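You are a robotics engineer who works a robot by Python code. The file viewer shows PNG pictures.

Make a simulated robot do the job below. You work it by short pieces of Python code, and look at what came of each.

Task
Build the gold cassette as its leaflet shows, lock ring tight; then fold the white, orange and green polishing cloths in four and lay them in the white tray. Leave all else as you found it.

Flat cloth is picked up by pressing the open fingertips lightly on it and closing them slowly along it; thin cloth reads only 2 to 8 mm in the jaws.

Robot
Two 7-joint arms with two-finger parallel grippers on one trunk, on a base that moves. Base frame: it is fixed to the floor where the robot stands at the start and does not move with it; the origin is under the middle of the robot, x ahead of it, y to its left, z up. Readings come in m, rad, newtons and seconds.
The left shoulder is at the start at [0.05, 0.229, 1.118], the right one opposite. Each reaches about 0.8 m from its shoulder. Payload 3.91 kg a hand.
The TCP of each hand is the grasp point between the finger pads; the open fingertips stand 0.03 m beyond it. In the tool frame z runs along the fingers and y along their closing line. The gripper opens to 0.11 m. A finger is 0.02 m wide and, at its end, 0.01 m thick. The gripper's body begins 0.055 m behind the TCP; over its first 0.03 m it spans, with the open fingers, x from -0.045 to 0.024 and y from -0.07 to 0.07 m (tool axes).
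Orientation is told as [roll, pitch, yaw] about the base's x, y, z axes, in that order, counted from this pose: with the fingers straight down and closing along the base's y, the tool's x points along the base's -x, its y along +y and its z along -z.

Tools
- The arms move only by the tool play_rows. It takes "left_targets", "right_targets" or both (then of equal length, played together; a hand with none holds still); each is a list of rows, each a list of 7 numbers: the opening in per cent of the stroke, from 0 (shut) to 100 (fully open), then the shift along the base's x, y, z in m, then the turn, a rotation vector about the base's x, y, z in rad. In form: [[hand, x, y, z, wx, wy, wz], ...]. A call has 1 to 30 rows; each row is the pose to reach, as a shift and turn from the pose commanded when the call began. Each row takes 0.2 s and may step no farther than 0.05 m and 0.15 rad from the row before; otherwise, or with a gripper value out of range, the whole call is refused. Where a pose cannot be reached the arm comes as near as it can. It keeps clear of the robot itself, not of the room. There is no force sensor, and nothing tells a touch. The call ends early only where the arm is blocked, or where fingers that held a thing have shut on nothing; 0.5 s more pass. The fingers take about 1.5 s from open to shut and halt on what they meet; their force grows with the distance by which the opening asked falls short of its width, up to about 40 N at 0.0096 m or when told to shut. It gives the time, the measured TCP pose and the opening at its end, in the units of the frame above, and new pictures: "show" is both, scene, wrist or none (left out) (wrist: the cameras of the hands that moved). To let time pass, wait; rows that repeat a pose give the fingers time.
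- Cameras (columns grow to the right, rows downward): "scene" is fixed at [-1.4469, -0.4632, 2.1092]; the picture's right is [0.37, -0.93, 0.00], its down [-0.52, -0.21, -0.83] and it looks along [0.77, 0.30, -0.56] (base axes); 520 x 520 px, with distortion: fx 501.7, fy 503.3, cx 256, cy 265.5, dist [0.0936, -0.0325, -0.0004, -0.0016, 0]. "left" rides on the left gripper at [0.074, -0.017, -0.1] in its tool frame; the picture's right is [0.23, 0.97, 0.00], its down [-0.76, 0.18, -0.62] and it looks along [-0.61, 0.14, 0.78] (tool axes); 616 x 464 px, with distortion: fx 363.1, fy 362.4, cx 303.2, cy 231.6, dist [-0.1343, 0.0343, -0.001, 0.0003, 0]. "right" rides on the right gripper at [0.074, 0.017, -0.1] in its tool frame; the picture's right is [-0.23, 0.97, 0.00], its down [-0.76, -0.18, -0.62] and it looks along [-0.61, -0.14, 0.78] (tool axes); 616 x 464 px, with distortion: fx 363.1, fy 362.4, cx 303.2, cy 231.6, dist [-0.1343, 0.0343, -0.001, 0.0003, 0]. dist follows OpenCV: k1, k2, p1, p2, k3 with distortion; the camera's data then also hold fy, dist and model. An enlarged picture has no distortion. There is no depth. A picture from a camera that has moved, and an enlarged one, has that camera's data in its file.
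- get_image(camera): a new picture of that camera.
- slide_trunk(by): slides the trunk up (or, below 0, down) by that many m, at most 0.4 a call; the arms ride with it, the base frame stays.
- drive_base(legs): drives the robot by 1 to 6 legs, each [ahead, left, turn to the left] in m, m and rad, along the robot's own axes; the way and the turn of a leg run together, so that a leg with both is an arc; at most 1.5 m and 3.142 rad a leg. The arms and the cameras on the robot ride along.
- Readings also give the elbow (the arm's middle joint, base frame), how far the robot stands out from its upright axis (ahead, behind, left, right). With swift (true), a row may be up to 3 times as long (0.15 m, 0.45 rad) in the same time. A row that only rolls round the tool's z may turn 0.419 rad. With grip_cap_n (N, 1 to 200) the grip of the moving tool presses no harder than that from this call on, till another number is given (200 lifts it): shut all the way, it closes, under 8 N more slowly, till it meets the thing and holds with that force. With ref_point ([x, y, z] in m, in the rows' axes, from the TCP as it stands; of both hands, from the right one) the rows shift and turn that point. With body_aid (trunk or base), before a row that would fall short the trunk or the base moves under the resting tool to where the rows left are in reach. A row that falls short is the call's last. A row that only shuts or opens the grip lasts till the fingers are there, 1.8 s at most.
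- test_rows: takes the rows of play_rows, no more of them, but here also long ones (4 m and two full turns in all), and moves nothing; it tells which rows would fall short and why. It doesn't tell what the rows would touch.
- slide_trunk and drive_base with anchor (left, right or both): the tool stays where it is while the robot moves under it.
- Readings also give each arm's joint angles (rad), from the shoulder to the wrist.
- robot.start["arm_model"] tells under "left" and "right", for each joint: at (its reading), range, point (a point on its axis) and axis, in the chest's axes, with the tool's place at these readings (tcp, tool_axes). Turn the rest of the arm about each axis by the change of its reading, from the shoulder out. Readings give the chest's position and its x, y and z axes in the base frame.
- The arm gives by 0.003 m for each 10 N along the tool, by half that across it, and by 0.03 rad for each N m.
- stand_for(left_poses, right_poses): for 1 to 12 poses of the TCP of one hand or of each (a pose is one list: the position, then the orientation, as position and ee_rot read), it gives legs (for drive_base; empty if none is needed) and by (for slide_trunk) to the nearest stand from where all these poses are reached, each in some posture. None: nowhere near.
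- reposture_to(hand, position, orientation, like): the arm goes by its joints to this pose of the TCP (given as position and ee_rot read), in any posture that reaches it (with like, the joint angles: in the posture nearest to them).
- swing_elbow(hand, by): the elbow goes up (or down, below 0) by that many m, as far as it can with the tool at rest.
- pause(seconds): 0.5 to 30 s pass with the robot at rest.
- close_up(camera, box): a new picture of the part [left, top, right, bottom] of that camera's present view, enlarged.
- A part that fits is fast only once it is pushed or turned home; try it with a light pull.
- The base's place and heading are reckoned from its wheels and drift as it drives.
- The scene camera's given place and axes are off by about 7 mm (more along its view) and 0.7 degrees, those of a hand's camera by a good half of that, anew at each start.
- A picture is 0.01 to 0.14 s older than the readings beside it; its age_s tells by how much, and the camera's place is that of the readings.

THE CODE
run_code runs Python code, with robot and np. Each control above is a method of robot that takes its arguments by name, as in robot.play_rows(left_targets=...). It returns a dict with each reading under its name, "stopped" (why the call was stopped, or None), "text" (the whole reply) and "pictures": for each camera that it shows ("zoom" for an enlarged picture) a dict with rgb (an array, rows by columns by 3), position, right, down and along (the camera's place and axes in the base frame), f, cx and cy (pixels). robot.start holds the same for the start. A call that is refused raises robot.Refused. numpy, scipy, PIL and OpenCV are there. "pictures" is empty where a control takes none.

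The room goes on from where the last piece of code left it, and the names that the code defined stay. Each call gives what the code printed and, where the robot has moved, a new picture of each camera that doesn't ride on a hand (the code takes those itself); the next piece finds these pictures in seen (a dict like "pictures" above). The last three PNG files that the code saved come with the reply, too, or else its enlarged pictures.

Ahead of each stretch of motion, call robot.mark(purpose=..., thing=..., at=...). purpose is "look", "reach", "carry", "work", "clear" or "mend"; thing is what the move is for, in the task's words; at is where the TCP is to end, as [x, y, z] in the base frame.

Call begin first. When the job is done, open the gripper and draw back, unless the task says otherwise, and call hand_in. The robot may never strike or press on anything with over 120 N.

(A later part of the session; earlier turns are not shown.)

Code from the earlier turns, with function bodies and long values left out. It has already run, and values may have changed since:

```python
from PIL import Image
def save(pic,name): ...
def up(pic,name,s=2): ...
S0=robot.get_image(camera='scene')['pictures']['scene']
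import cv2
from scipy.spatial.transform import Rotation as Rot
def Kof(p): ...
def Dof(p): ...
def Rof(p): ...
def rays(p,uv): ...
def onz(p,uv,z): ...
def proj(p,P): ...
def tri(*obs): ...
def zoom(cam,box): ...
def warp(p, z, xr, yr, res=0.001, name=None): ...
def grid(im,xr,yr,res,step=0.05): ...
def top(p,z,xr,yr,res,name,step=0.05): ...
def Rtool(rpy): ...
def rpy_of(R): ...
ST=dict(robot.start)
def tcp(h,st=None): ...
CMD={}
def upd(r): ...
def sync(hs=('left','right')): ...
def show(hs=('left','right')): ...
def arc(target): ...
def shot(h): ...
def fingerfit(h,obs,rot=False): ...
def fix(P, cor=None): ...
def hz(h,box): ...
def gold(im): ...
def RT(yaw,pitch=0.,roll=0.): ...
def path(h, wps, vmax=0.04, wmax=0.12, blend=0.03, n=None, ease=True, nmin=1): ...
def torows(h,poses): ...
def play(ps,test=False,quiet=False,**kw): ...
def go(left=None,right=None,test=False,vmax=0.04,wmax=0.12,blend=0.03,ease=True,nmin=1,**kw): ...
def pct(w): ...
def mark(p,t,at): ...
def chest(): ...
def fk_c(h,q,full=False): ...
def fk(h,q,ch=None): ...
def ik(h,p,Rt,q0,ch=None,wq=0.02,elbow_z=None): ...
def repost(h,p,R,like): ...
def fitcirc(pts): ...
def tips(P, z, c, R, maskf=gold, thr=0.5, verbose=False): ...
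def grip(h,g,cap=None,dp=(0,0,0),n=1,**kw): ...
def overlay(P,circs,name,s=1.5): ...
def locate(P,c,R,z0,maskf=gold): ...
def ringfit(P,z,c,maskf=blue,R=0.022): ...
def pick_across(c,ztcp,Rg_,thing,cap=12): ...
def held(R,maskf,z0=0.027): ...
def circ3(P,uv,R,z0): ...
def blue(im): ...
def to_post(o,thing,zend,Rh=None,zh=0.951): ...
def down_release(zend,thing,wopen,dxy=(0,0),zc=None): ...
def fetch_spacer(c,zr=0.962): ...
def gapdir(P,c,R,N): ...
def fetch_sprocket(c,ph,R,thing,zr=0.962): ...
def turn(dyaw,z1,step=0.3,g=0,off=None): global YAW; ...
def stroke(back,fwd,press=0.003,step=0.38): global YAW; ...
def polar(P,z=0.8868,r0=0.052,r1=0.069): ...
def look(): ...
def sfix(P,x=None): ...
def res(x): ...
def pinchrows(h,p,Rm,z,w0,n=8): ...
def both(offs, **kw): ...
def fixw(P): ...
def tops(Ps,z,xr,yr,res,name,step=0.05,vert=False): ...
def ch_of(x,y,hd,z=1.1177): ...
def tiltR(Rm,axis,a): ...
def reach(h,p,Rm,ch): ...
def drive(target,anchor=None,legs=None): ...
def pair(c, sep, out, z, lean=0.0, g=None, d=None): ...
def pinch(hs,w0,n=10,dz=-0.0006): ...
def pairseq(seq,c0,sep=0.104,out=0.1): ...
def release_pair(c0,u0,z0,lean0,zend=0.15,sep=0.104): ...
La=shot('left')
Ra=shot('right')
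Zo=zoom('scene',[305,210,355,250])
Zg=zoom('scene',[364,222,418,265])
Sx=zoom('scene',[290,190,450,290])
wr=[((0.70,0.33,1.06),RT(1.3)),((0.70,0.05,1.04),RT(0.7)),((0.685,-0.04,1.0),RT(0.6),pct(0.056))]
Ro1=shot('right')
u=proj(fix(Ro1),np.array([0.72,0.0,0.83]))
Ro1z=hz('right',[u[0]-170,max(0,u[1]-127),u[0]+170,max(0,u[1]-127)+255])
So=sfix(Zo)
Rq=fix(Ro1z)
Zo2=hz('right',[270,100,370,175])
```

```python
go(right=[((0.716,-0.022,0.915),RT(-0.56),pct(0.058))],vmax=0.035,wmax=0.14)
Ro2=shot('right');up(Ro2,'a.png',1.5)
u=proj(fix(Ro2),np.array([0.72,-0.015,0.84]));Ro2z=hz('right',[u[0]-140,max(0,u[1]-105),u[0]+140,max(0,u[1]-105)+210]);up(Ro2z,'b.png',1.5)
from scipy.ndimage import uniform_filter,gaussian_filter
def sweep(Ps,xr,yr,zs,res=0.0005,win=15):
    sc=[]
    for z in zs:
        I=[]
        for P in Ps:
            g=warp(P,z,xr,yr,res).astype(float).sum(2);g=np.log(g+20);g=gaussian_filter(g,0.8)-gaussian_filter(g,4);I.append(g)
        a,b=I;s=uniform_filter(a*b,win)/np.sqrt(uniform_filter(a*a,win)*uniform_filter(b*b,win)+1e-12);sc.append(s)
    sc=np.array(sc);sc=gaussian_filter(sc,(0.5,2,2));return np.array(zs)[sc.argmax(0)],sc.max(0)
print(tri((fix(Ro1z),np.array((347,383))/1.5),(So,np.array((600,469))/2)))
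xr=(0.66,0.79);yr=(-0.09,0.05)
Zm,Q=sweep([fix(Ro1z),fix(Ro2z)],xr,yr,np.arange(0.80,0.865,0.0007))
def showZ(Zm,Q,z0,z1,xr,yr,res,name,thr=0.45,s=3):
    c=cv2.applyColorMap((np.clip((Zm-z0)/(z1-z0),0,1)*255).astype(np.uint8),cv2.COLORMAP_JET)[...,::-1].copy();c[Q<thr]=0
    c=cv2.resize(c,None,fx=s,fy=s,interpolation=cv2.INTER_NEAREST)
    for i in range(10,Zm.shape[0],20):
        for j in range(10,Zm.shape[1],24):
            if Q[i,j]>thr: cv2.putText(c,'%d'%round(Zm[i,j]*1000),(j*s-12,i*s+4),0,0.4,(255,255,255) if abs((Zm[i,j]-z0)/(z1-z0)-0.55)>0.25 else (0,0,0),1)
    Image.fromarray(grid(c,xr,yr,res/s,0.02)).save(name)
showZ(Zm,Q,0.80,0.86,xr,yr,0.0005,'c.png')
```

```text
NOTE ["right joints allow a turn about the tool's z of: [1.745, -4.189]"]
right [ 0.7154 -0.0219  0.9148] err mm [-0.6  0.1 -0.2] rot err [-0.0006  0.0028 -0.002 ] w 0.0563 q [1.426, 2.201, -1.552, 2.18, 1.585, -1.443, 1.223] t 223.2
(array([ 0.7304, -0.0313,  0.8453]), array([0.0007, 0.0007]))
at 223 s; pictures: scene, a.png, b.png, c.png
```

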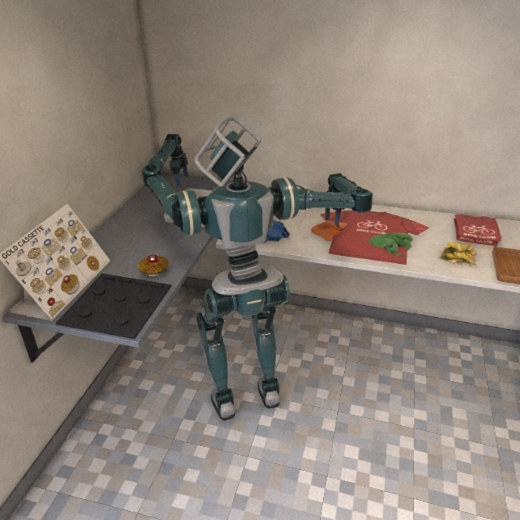

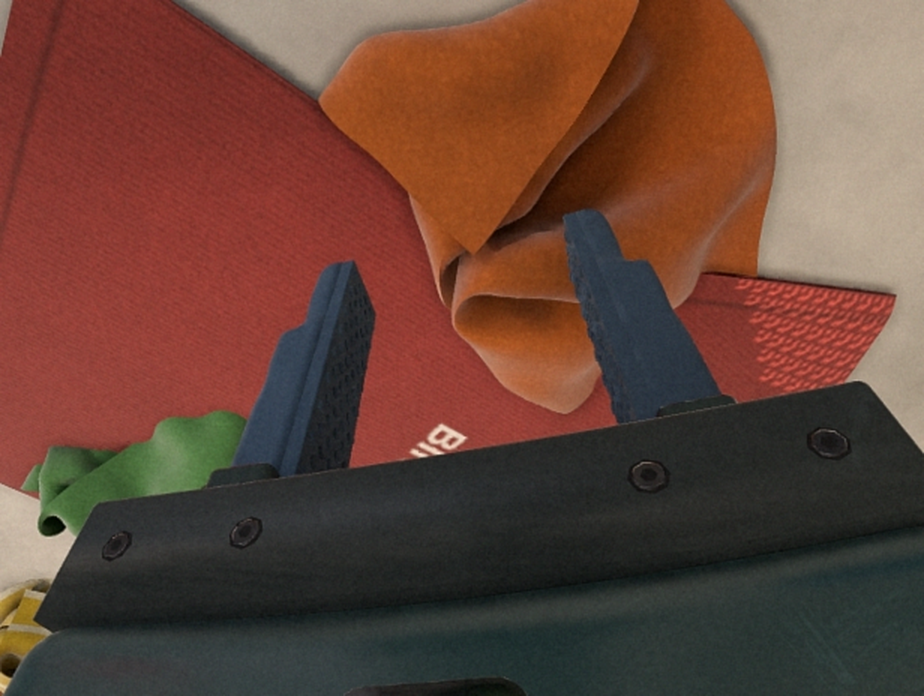

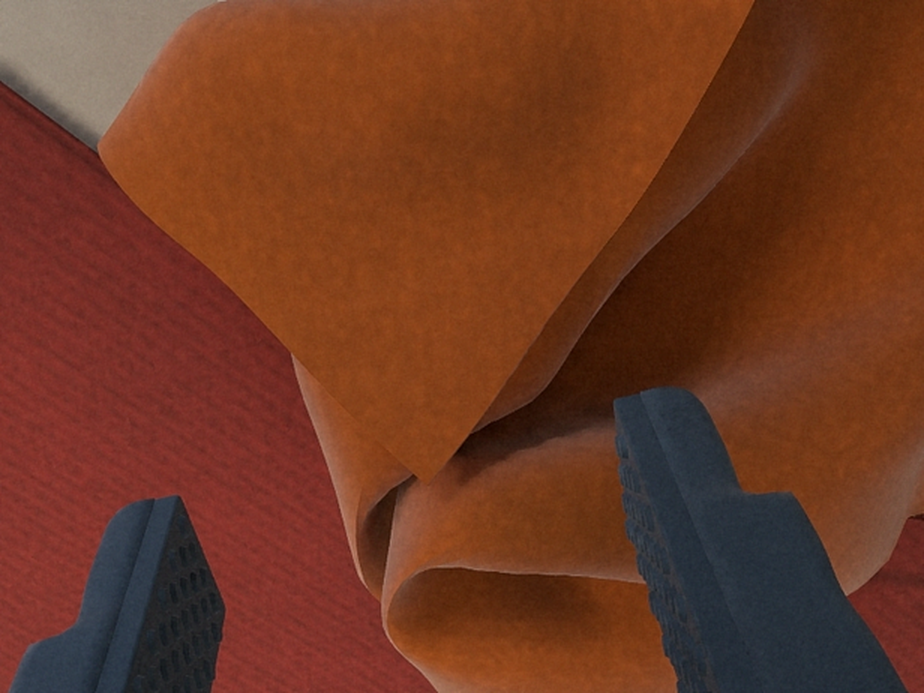

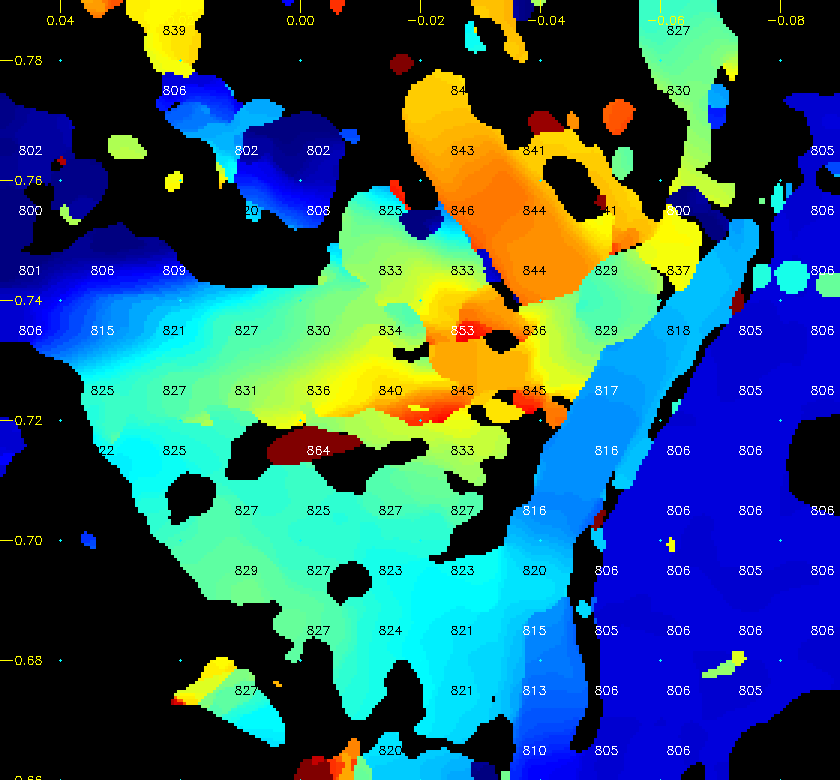

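```python
cA,e=tri((fix(Ro1z),np.array((347,383))/1.5),(fix(Ro2z),np.array((425,482))/1.5));print(cA,e)
dg=np.array([-0.85,0.53,0]);pt=cA+0.014*dg;pt[2]=0.8335+0.03;print(pt)
mark('reach','orange polishing cloth',pt)
go(right=[(pt+[0,0,0.02],None),(pt,None)],vmax=0.018,blend=0.004)
up(hz('right',[200,100,420,265]),'a.png',1.5)
mark('work','orange polishing cloth',pt)
play({'right':[(pt,CMD['right'][1],pct(0.025)),(pt,CMD['right'][1],0)]})
up(hz('right',[200,100,420,265]),'b.png',1.5);up(zoom('scene',[305,200,355,250]),'c.png',1.5)
```

```text
[ 0.73   -0.0319  0.8454] [0.0004 0.0004]
[ 0.7181 -0.0245  0.8635]
NOTE ["right joints allow a turn about the tool's z of: [1.745, -4.189]"]
right [ 0.7175 -0.0247  0.864 ] err mm [-0.5815 -0.1777  0.5   ] rot err [-0.0017  0.0011  0.    ] w 0.0563 q [1.389, 2.164, -1.696, 2.149, 1.504, -1.285, 1.229] t 224.6
NOTE ["right joints allow a turn about the tool's z of: [1.745, -4.189]"]
right [ 0.7174 -0.0248  0.864 ] err mm [-0.6815 -0.2777  0.5   ] rot err [-0.0017  0.0011  0.    ] w 0.0 q [1.389, 2.164, -1.698, 2.149, 1.504, -1.285, 1.229] t 230.9
at 231 s; pictures: scene, a.png, b.png, c.png
```

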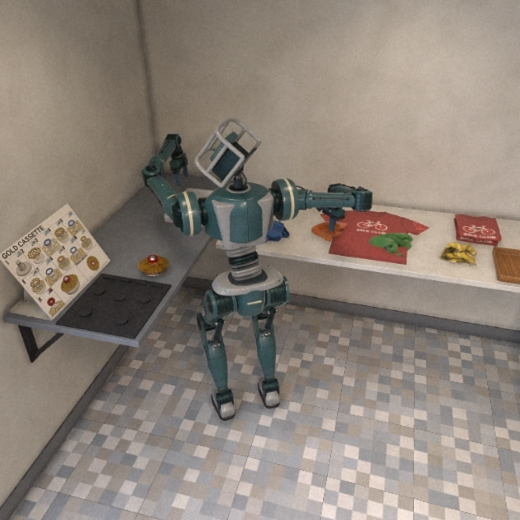

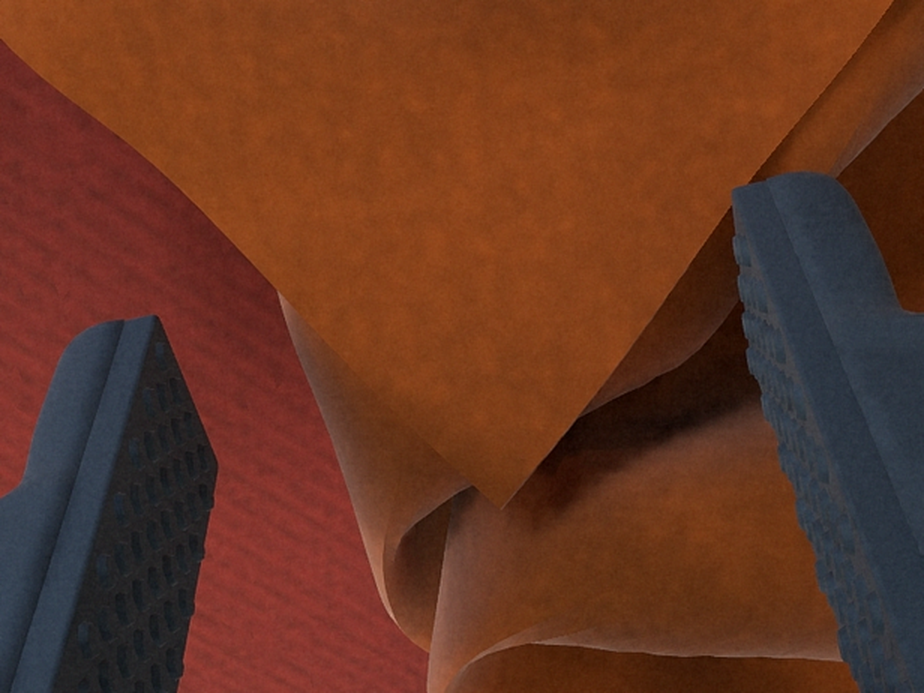

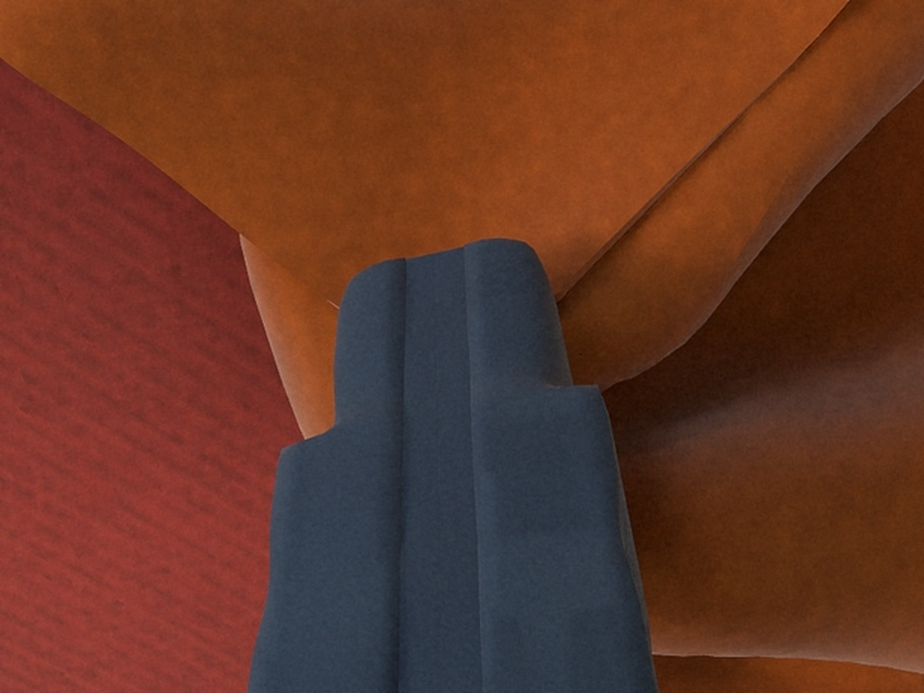

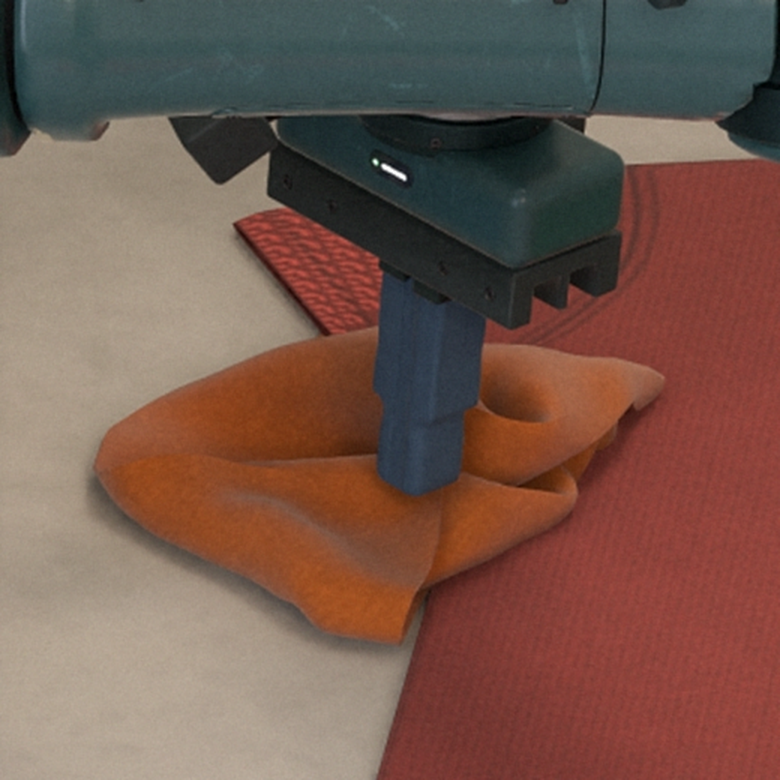

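```python
Pp=np.array([0.664,-0.021,0.8305]);Rp=RT(-1.45)
mark('mend','orange polishing cloth',Pp)
p=CMD['right'][0]
go(right=[(p+[-0.004,0,0.025],None,pct(0.012)),(Pp+[0.005,0,0.045],Rp,pct(0.042)),(Pp+[0,0,0.02],Rp),(Pp,Rp)],vmax=0.016,wmax=0.14,blend=0.006)
up(shot('right'),'a.png',1.5);up(zoom('scene',[305,205,355,255]),'c.png',1.5)
```

```text
NOTE ["right joints allow a turn about the tool's z of: [0.873, -5.236]"]
right [ 0.6634 -0.0208  0.835 ] err mm [-0.6  0.2  4.5] rot err [ 0.0011 -0.0089  0.003 ] w 0.041 q [1.384, 2.279, -1.852, 2.304, 1.367, -1.169, 2.178] t 233.8
at 234 s; pictures: scene, a.png, c.png
```

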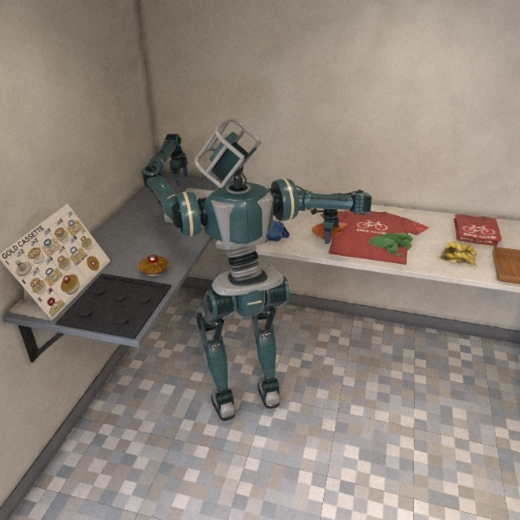

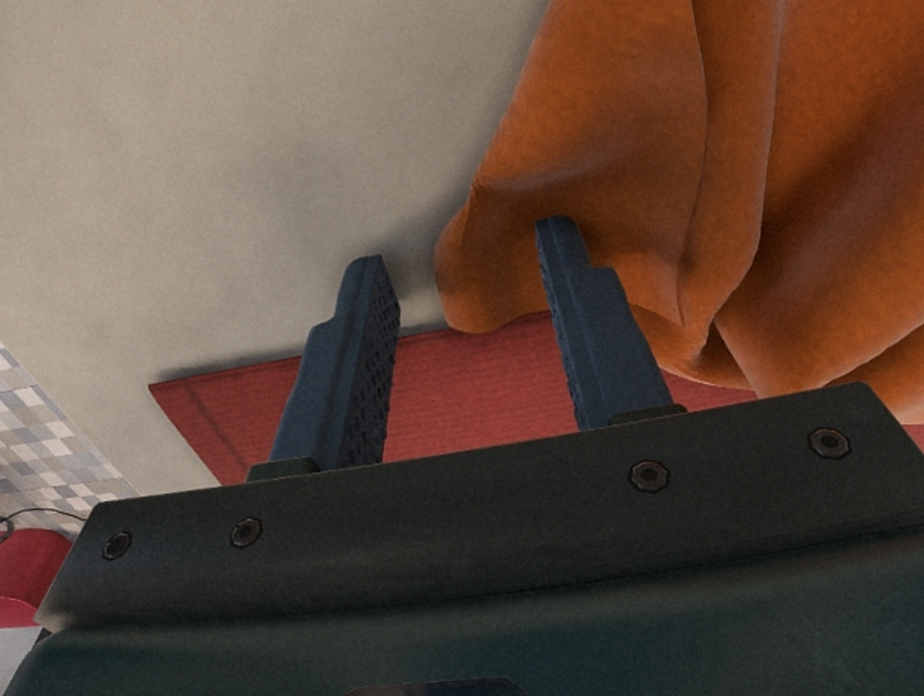

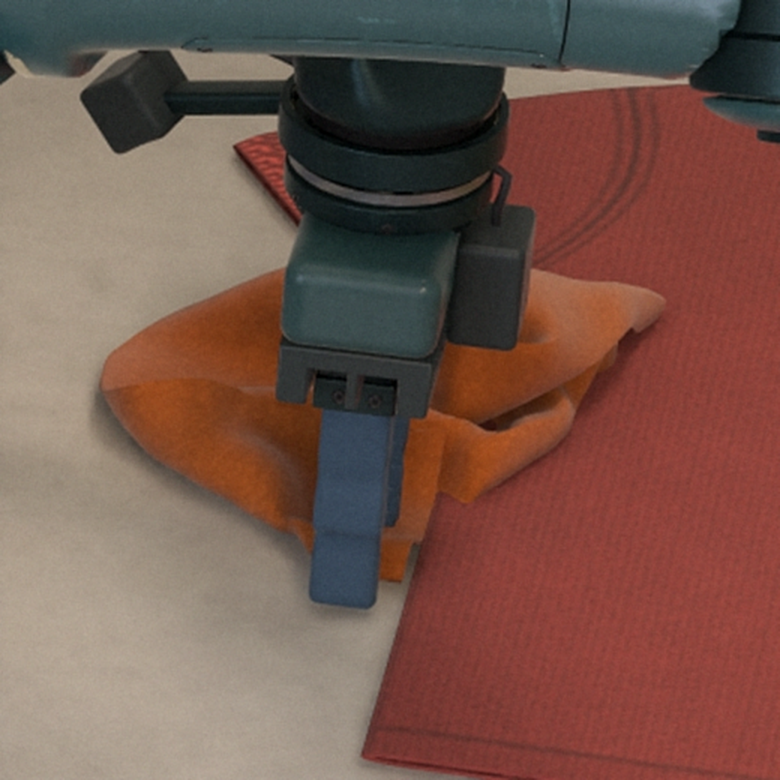

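```python
mark('work','orange polishing cloth',Pp)
p=Pp+[0,0,0.003]
play({'right':[(p,Rp,pct(0.03)),(p,Rp,pct(0.012)),(p,Rp,0)]})
up(shot('right'),'a.png',1.5)
assert ST['right_width']>0.001
mark('carry','orange polishing cloth',(0.66,0.0,1.24))
go(right=[(p+[0,0,0.05],None),(p+[0.02,0.01,0.15],None)],vmax=0.025)
up(shot('right'),'b.png',1.5);up(zoom('scene',[295,185,365,255]),'c.png',1.5)
```

```text
NOTE ["right joints allow a turn about the tool's z of: [0.873, -5.236]"]
right [ 0.6634 -0.0205  0.836 ] err mm [-0.6  0.5  2.5] rot err [-0.0014 -0.0052  0.005 ] w 0.003 q [1.379, 2.278, -1.843, 2.306, 1.374, -1.176, 2.178] t 235.7
NOTE ["right joints allow a turn about the tool's z of: [0.873, -5.061]"]
right [ 0.6834 -0.0111  0.9834] err mm [-0.6 -0.1 -0.1] rot err [-0.0007 -0.0021  0.005 ] w 0.0027 q [1.412, 2.288, -1.276, 2.29, 1.763, -1.632, 2.15] t 237.8
at 238 s; pictures: scene, a.png, b.png, c.png
```

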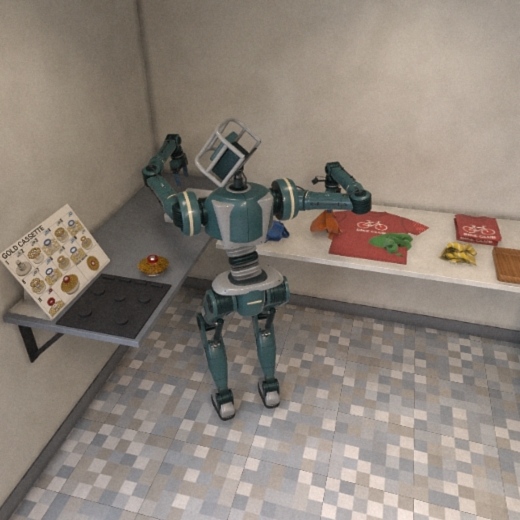

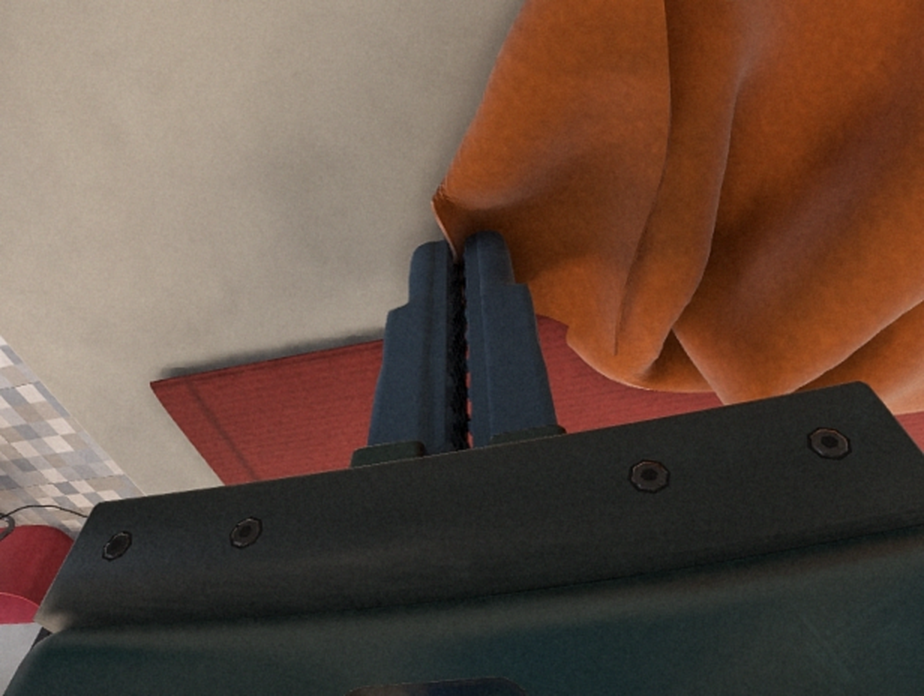

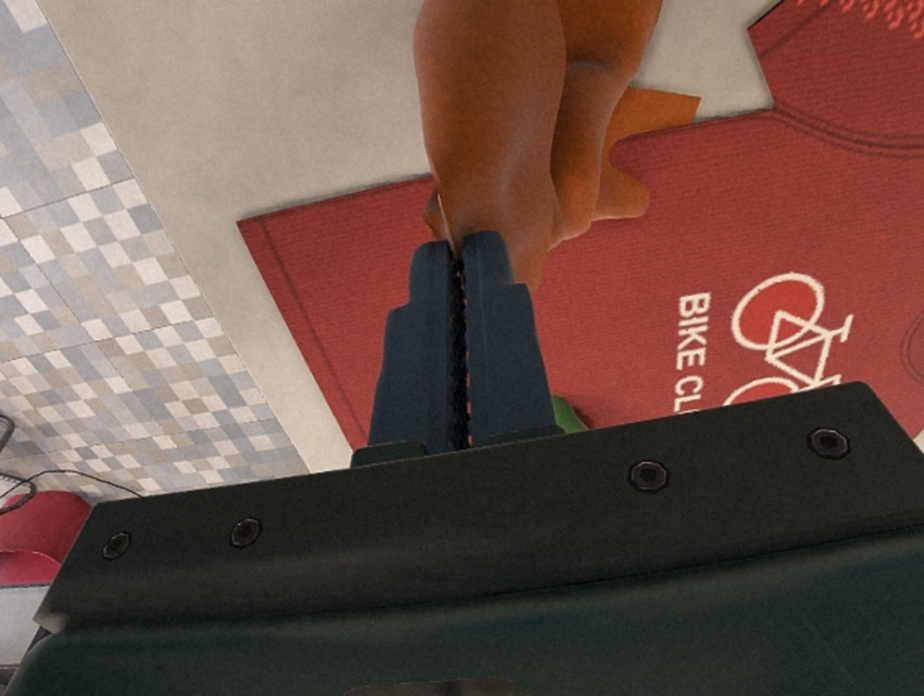

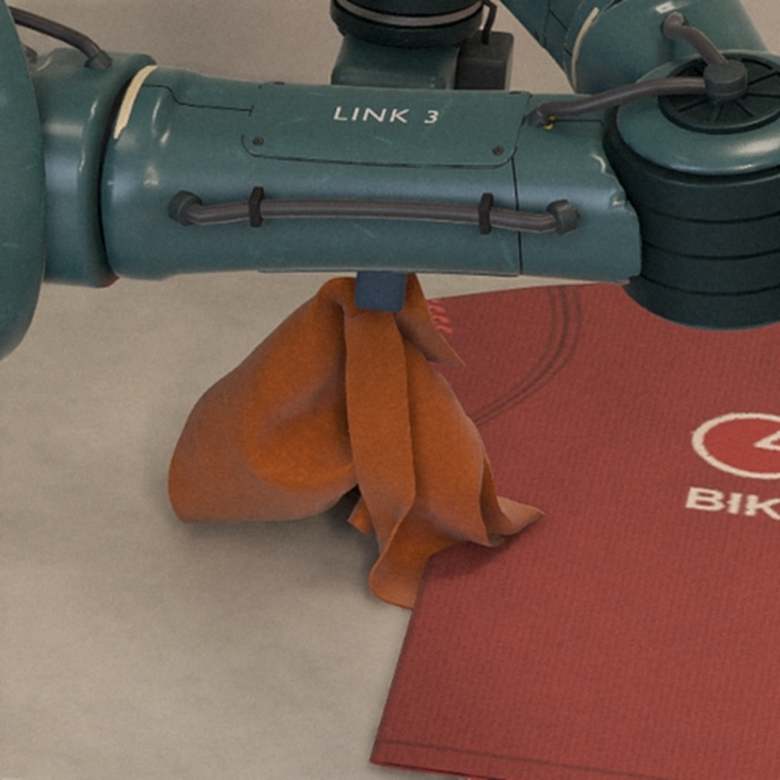

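```python
wr=[((0.71,0.03,1.13),RT(-0.9)),((0.73,0.10,1.25),RT(0.0,-0.35))]
go(right=wr,test=True)
print(proj(sfix(S0),np.array([(0.73,0.10,1.2),(0.73,0.10,0.9)])))
go(right=wr,vmax=0.03)
def look3(box,a='a.png',b='b.png',c='c.png'):
    global La,Ra,Sa
    La=shot('left');Ra=shot('right');Sa=zoom('scene',box);up(La,a,1.5);up(Ra,b,1.5);up(Sa,c,2)
look3([275,140,375,240])
```

```text
every row is in reach
[[313.6455 155.9624]
 [309.3443 213.1755]]
NOTE ["right joints allow a turn about the tool's z of: [2.269, -4.014]"]
right [0.7293 0.0999 1.2504] err mm [-0.7 -0.1  0.4] rot err [0.0038 0.001  0.0014] w 0.0029 q [0.557, 2.248, 0.119, 1.881, 2.128, -1.796, 0.93] t 241.4
at 243 s; pictures: scene, a.png, b.png, c.png
```

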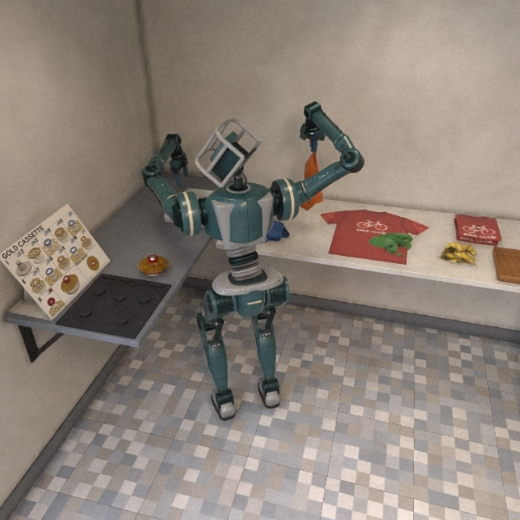

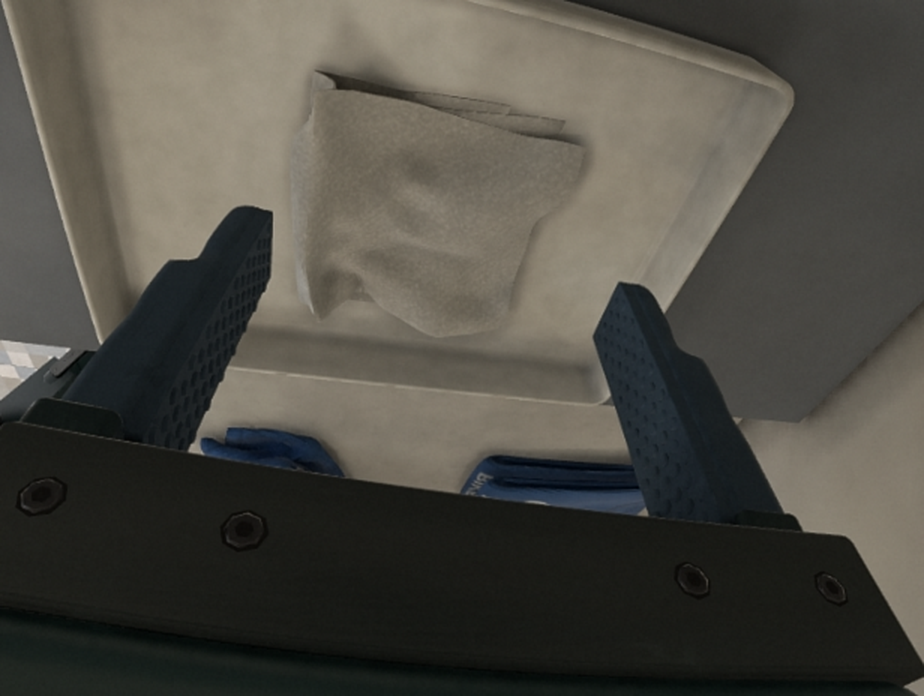

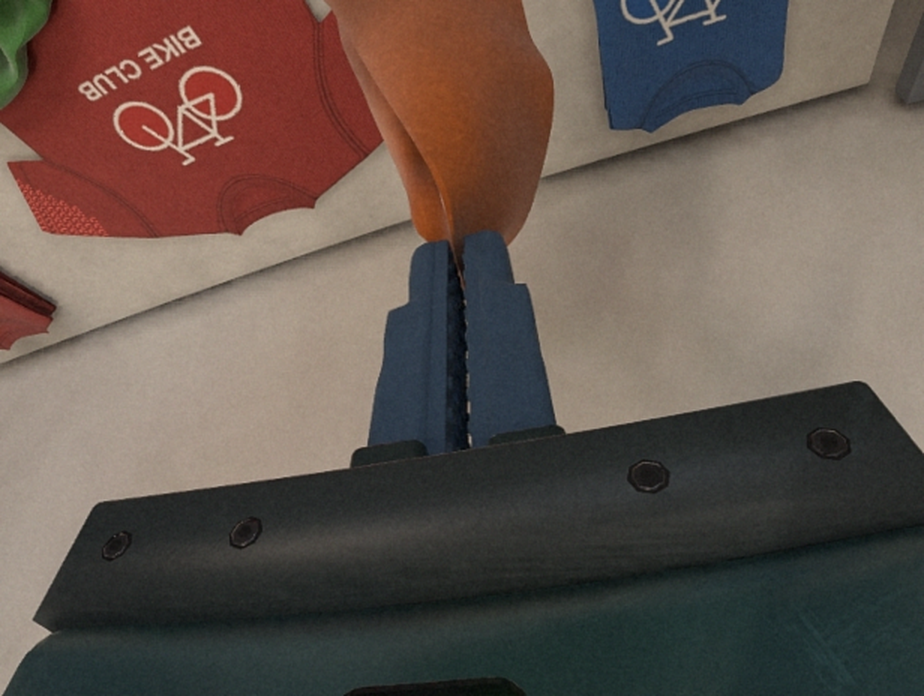

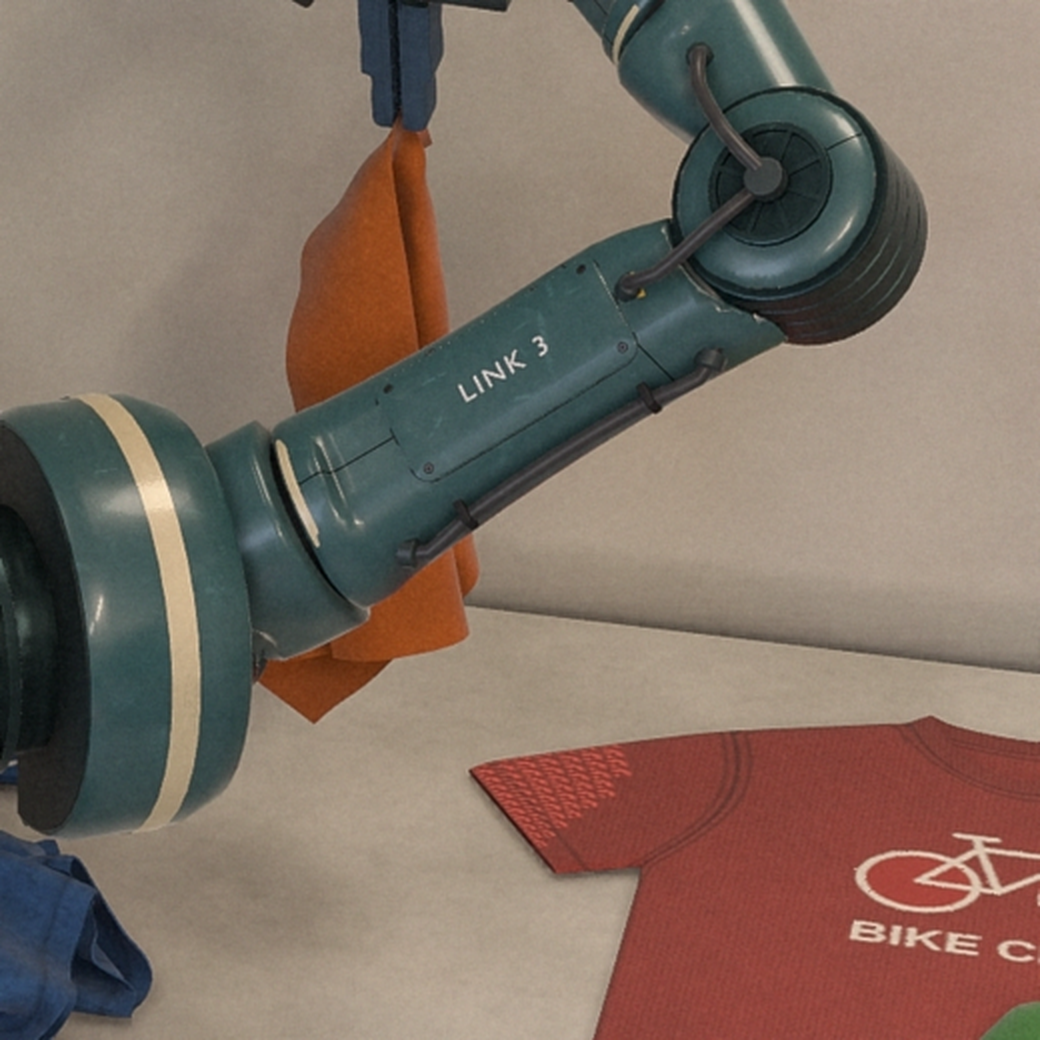

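```python
def Rside(az,phi,roll=0.0):
    # fingers point to azimuth az, phi below horizontal, camera underneath
    z=np.array([np.cos(az)*np.cos(phi),np.sin(az)*np.cos(phi),-np.sin(phi)]);x=np.array([-np.cos(az)*np.sin(phi),-np.sin(az)*np.sin(phi),-np.cos(phi)])
    return np.c_[x,np.cross(z,x),z]@Rot.from_euler('z',roll).as_matrix()
azL=-1.2
wl=[((0.64,0.55,1.09),Rside(-1.35,1.0)),((0.65,0.345,1.09),Rside(azL,0.45),pct(0.07))]
go(left=wl,test=True)
mark('reach','orange polishing cloth',(0.73,0.12,0.95))
go(left=wl,vmax=0.042)
look3([275,140,375,240])
```

```text
every row is in reach
NOTE ["left joints allow a turn about the tool's z of: [2.443, -4.014]"]
left [0.6491 0.3449 1.0903] err mm [-0.9 -0.1  0.3] rot err [ 0.0026 -0.0018 -0.0006] w 0.0718 q [1.447, 0.14, -1.248, 1.62, 1.981, -0.874, -0.56] t 247.4
at 247 s; pictures: scene, a.png, b.png, c.png
```

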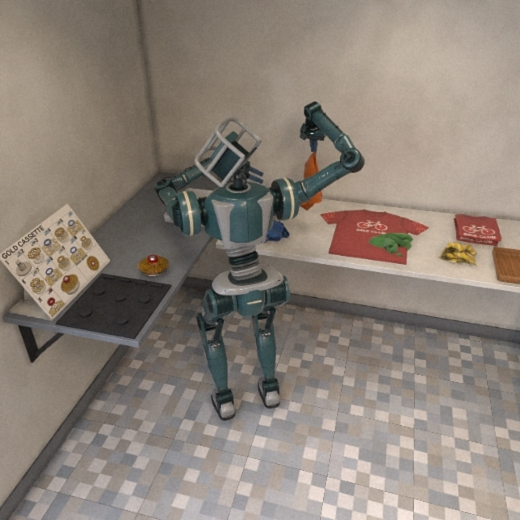

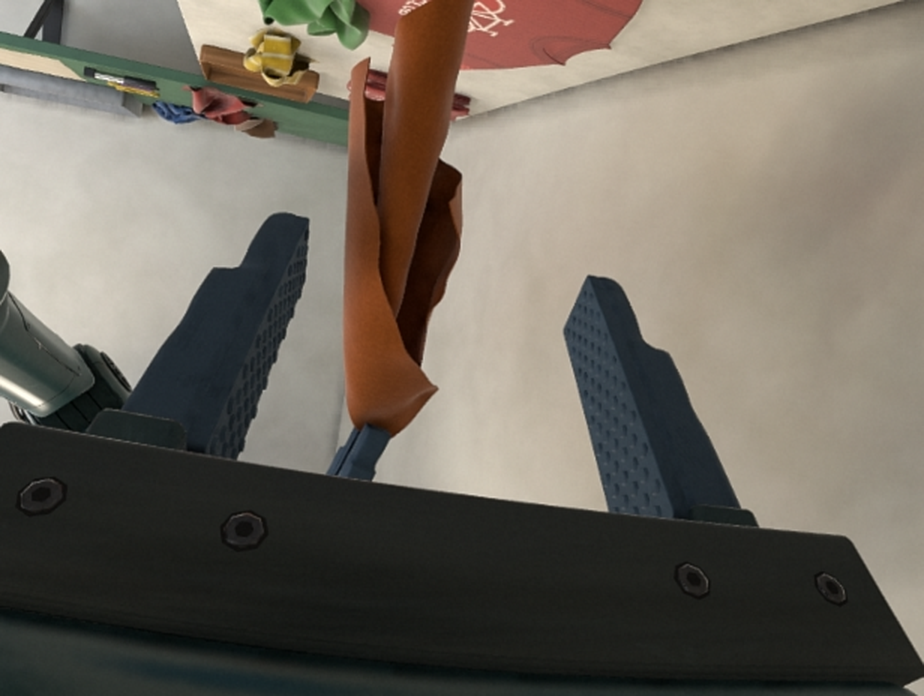

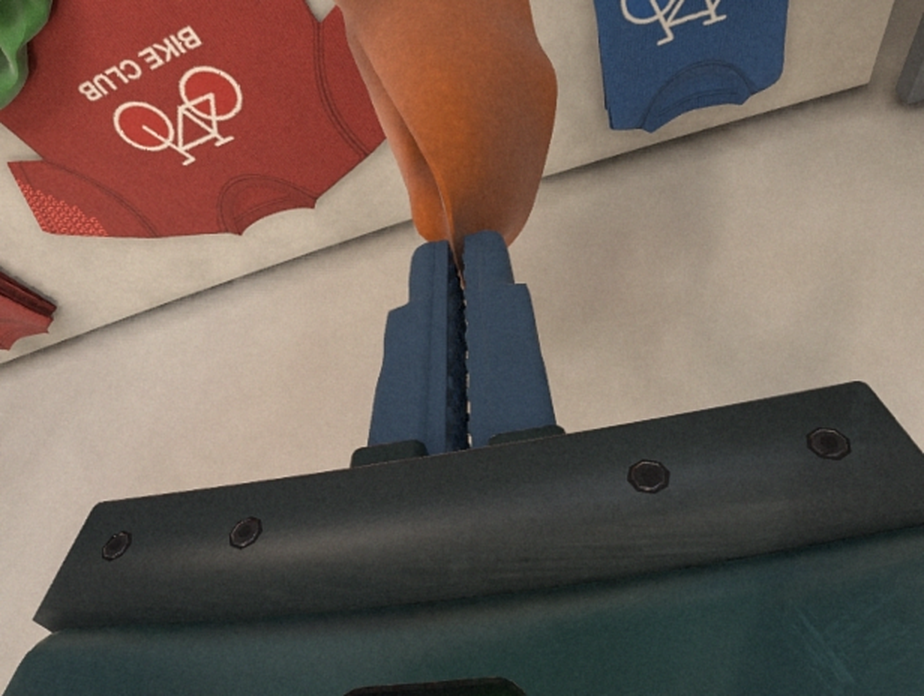

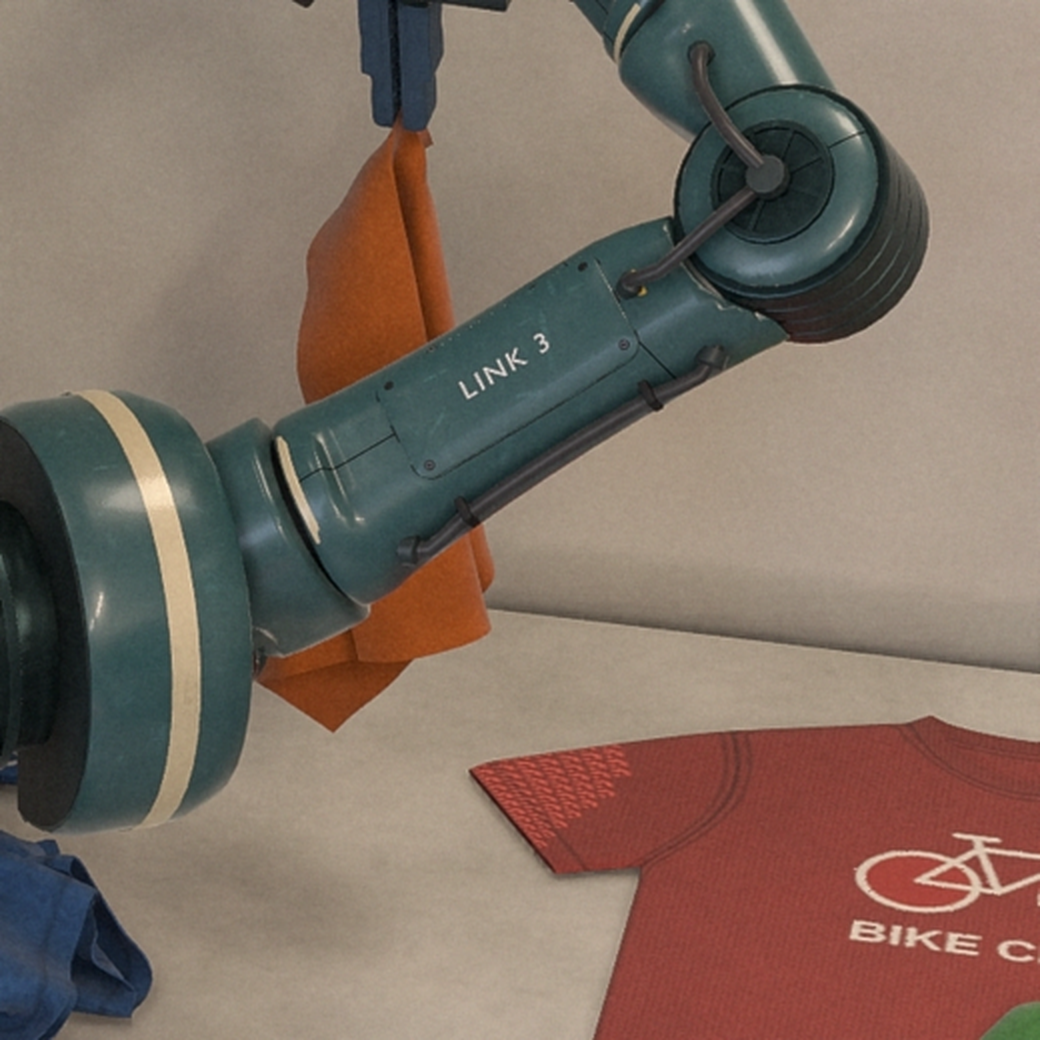

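```python
def upr(pic,name,s=1.5):
    im=Image.fromarray(np.asarray(pic['rgb']).astype(np.uint8)[::-1,::-1].copy()); im.resize((int(im.width*s),int(im.height*s)),Image.LANCZOS).save(name)
def unr(pic,uv,s=1.5):
    H,W=pic['rgb'].shape[:2];return np.array([W-1-(uv[0]+0.5)/s+0.5,H-1-(uv[1]+0.5)/s+0.5])
Za=hz('left',[160,150,380,315]);Zb_=hz('left',[160,0,380,165]);upr(Za,'a.png');upr(Zb_,'b.png')
Zc_=hz('left',[0,0,240,180]);upr(Zc_,'c.png')
```

```text
at 247 s; pictures: a.png, b.png, c.png
```

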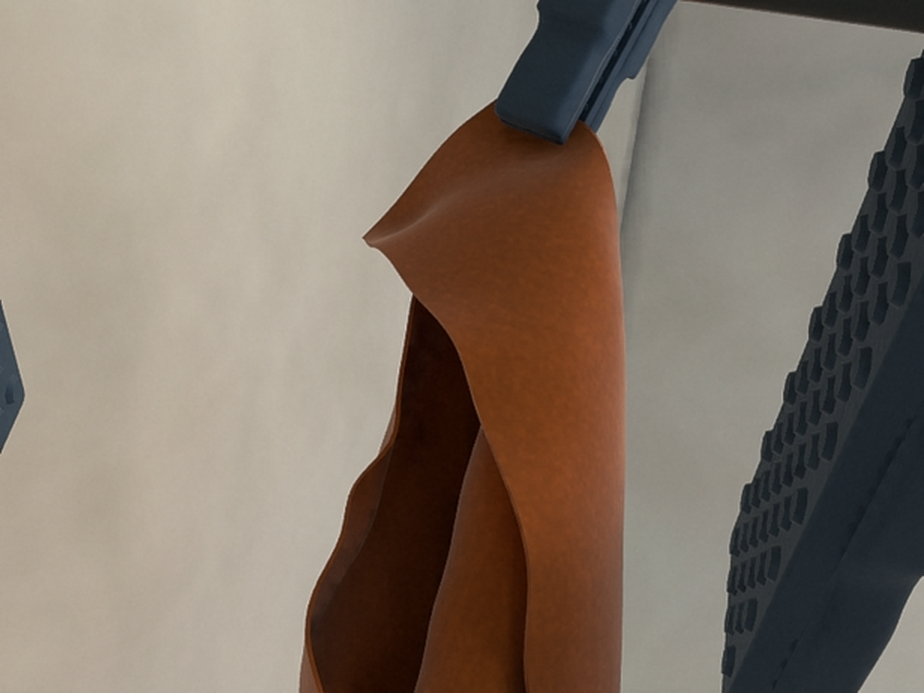

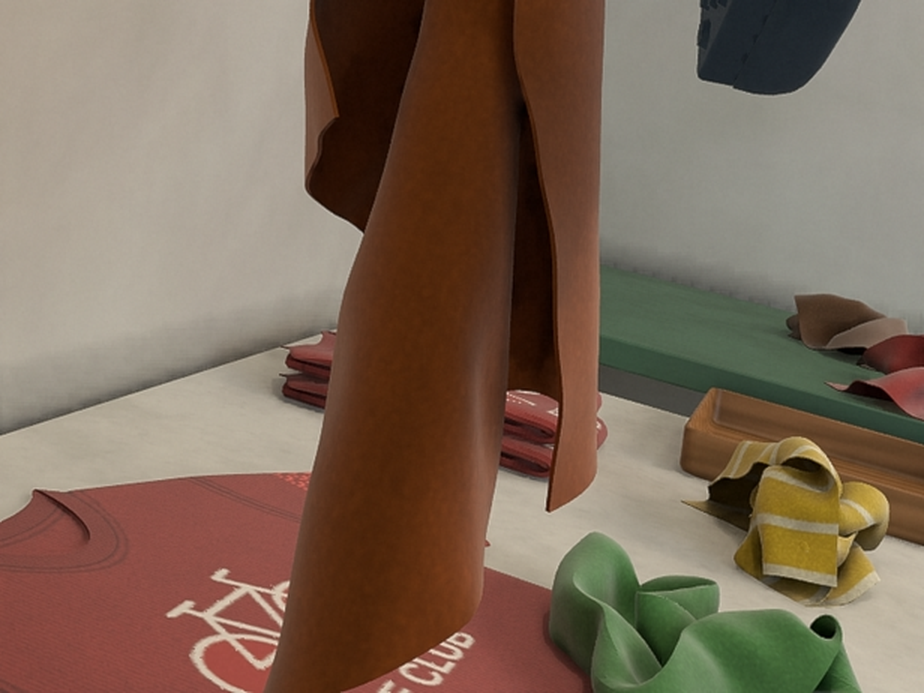

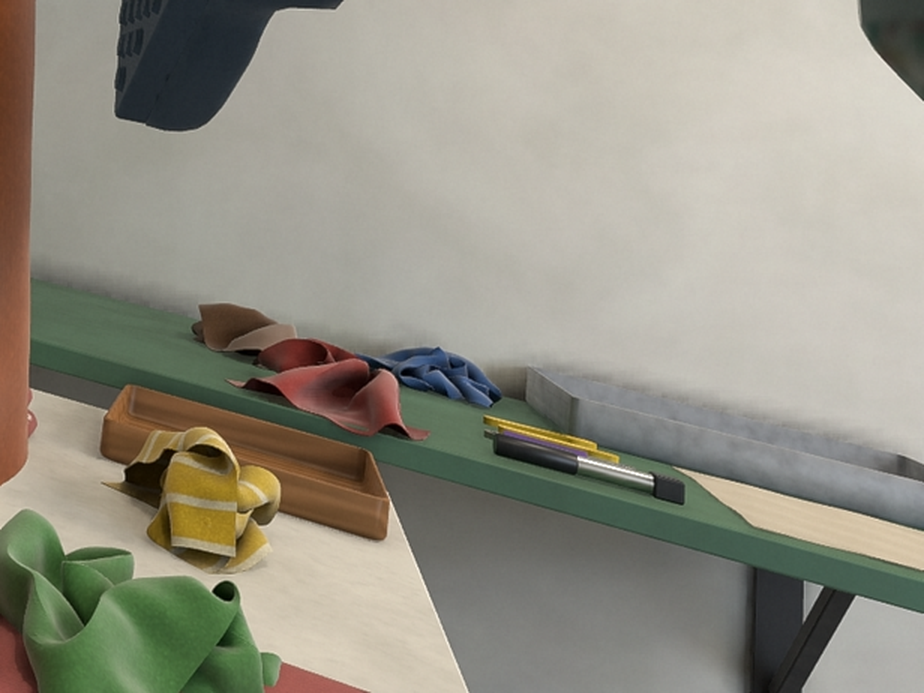

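```python
Zb_=hz('left',[190,0,350,120]);Sa=zoom('scene',[295,185,335,220]);upr(Zb_,'a.png');up(Sa,'b.png',1.5)
Zt=hz('left',[0,20,110,100]);upr(Zt,'c.png')
print(robot.get_image(camera='left')['text'])
```

```text
taken
at 247 s; pictures: a.png, b.png, c.png
```

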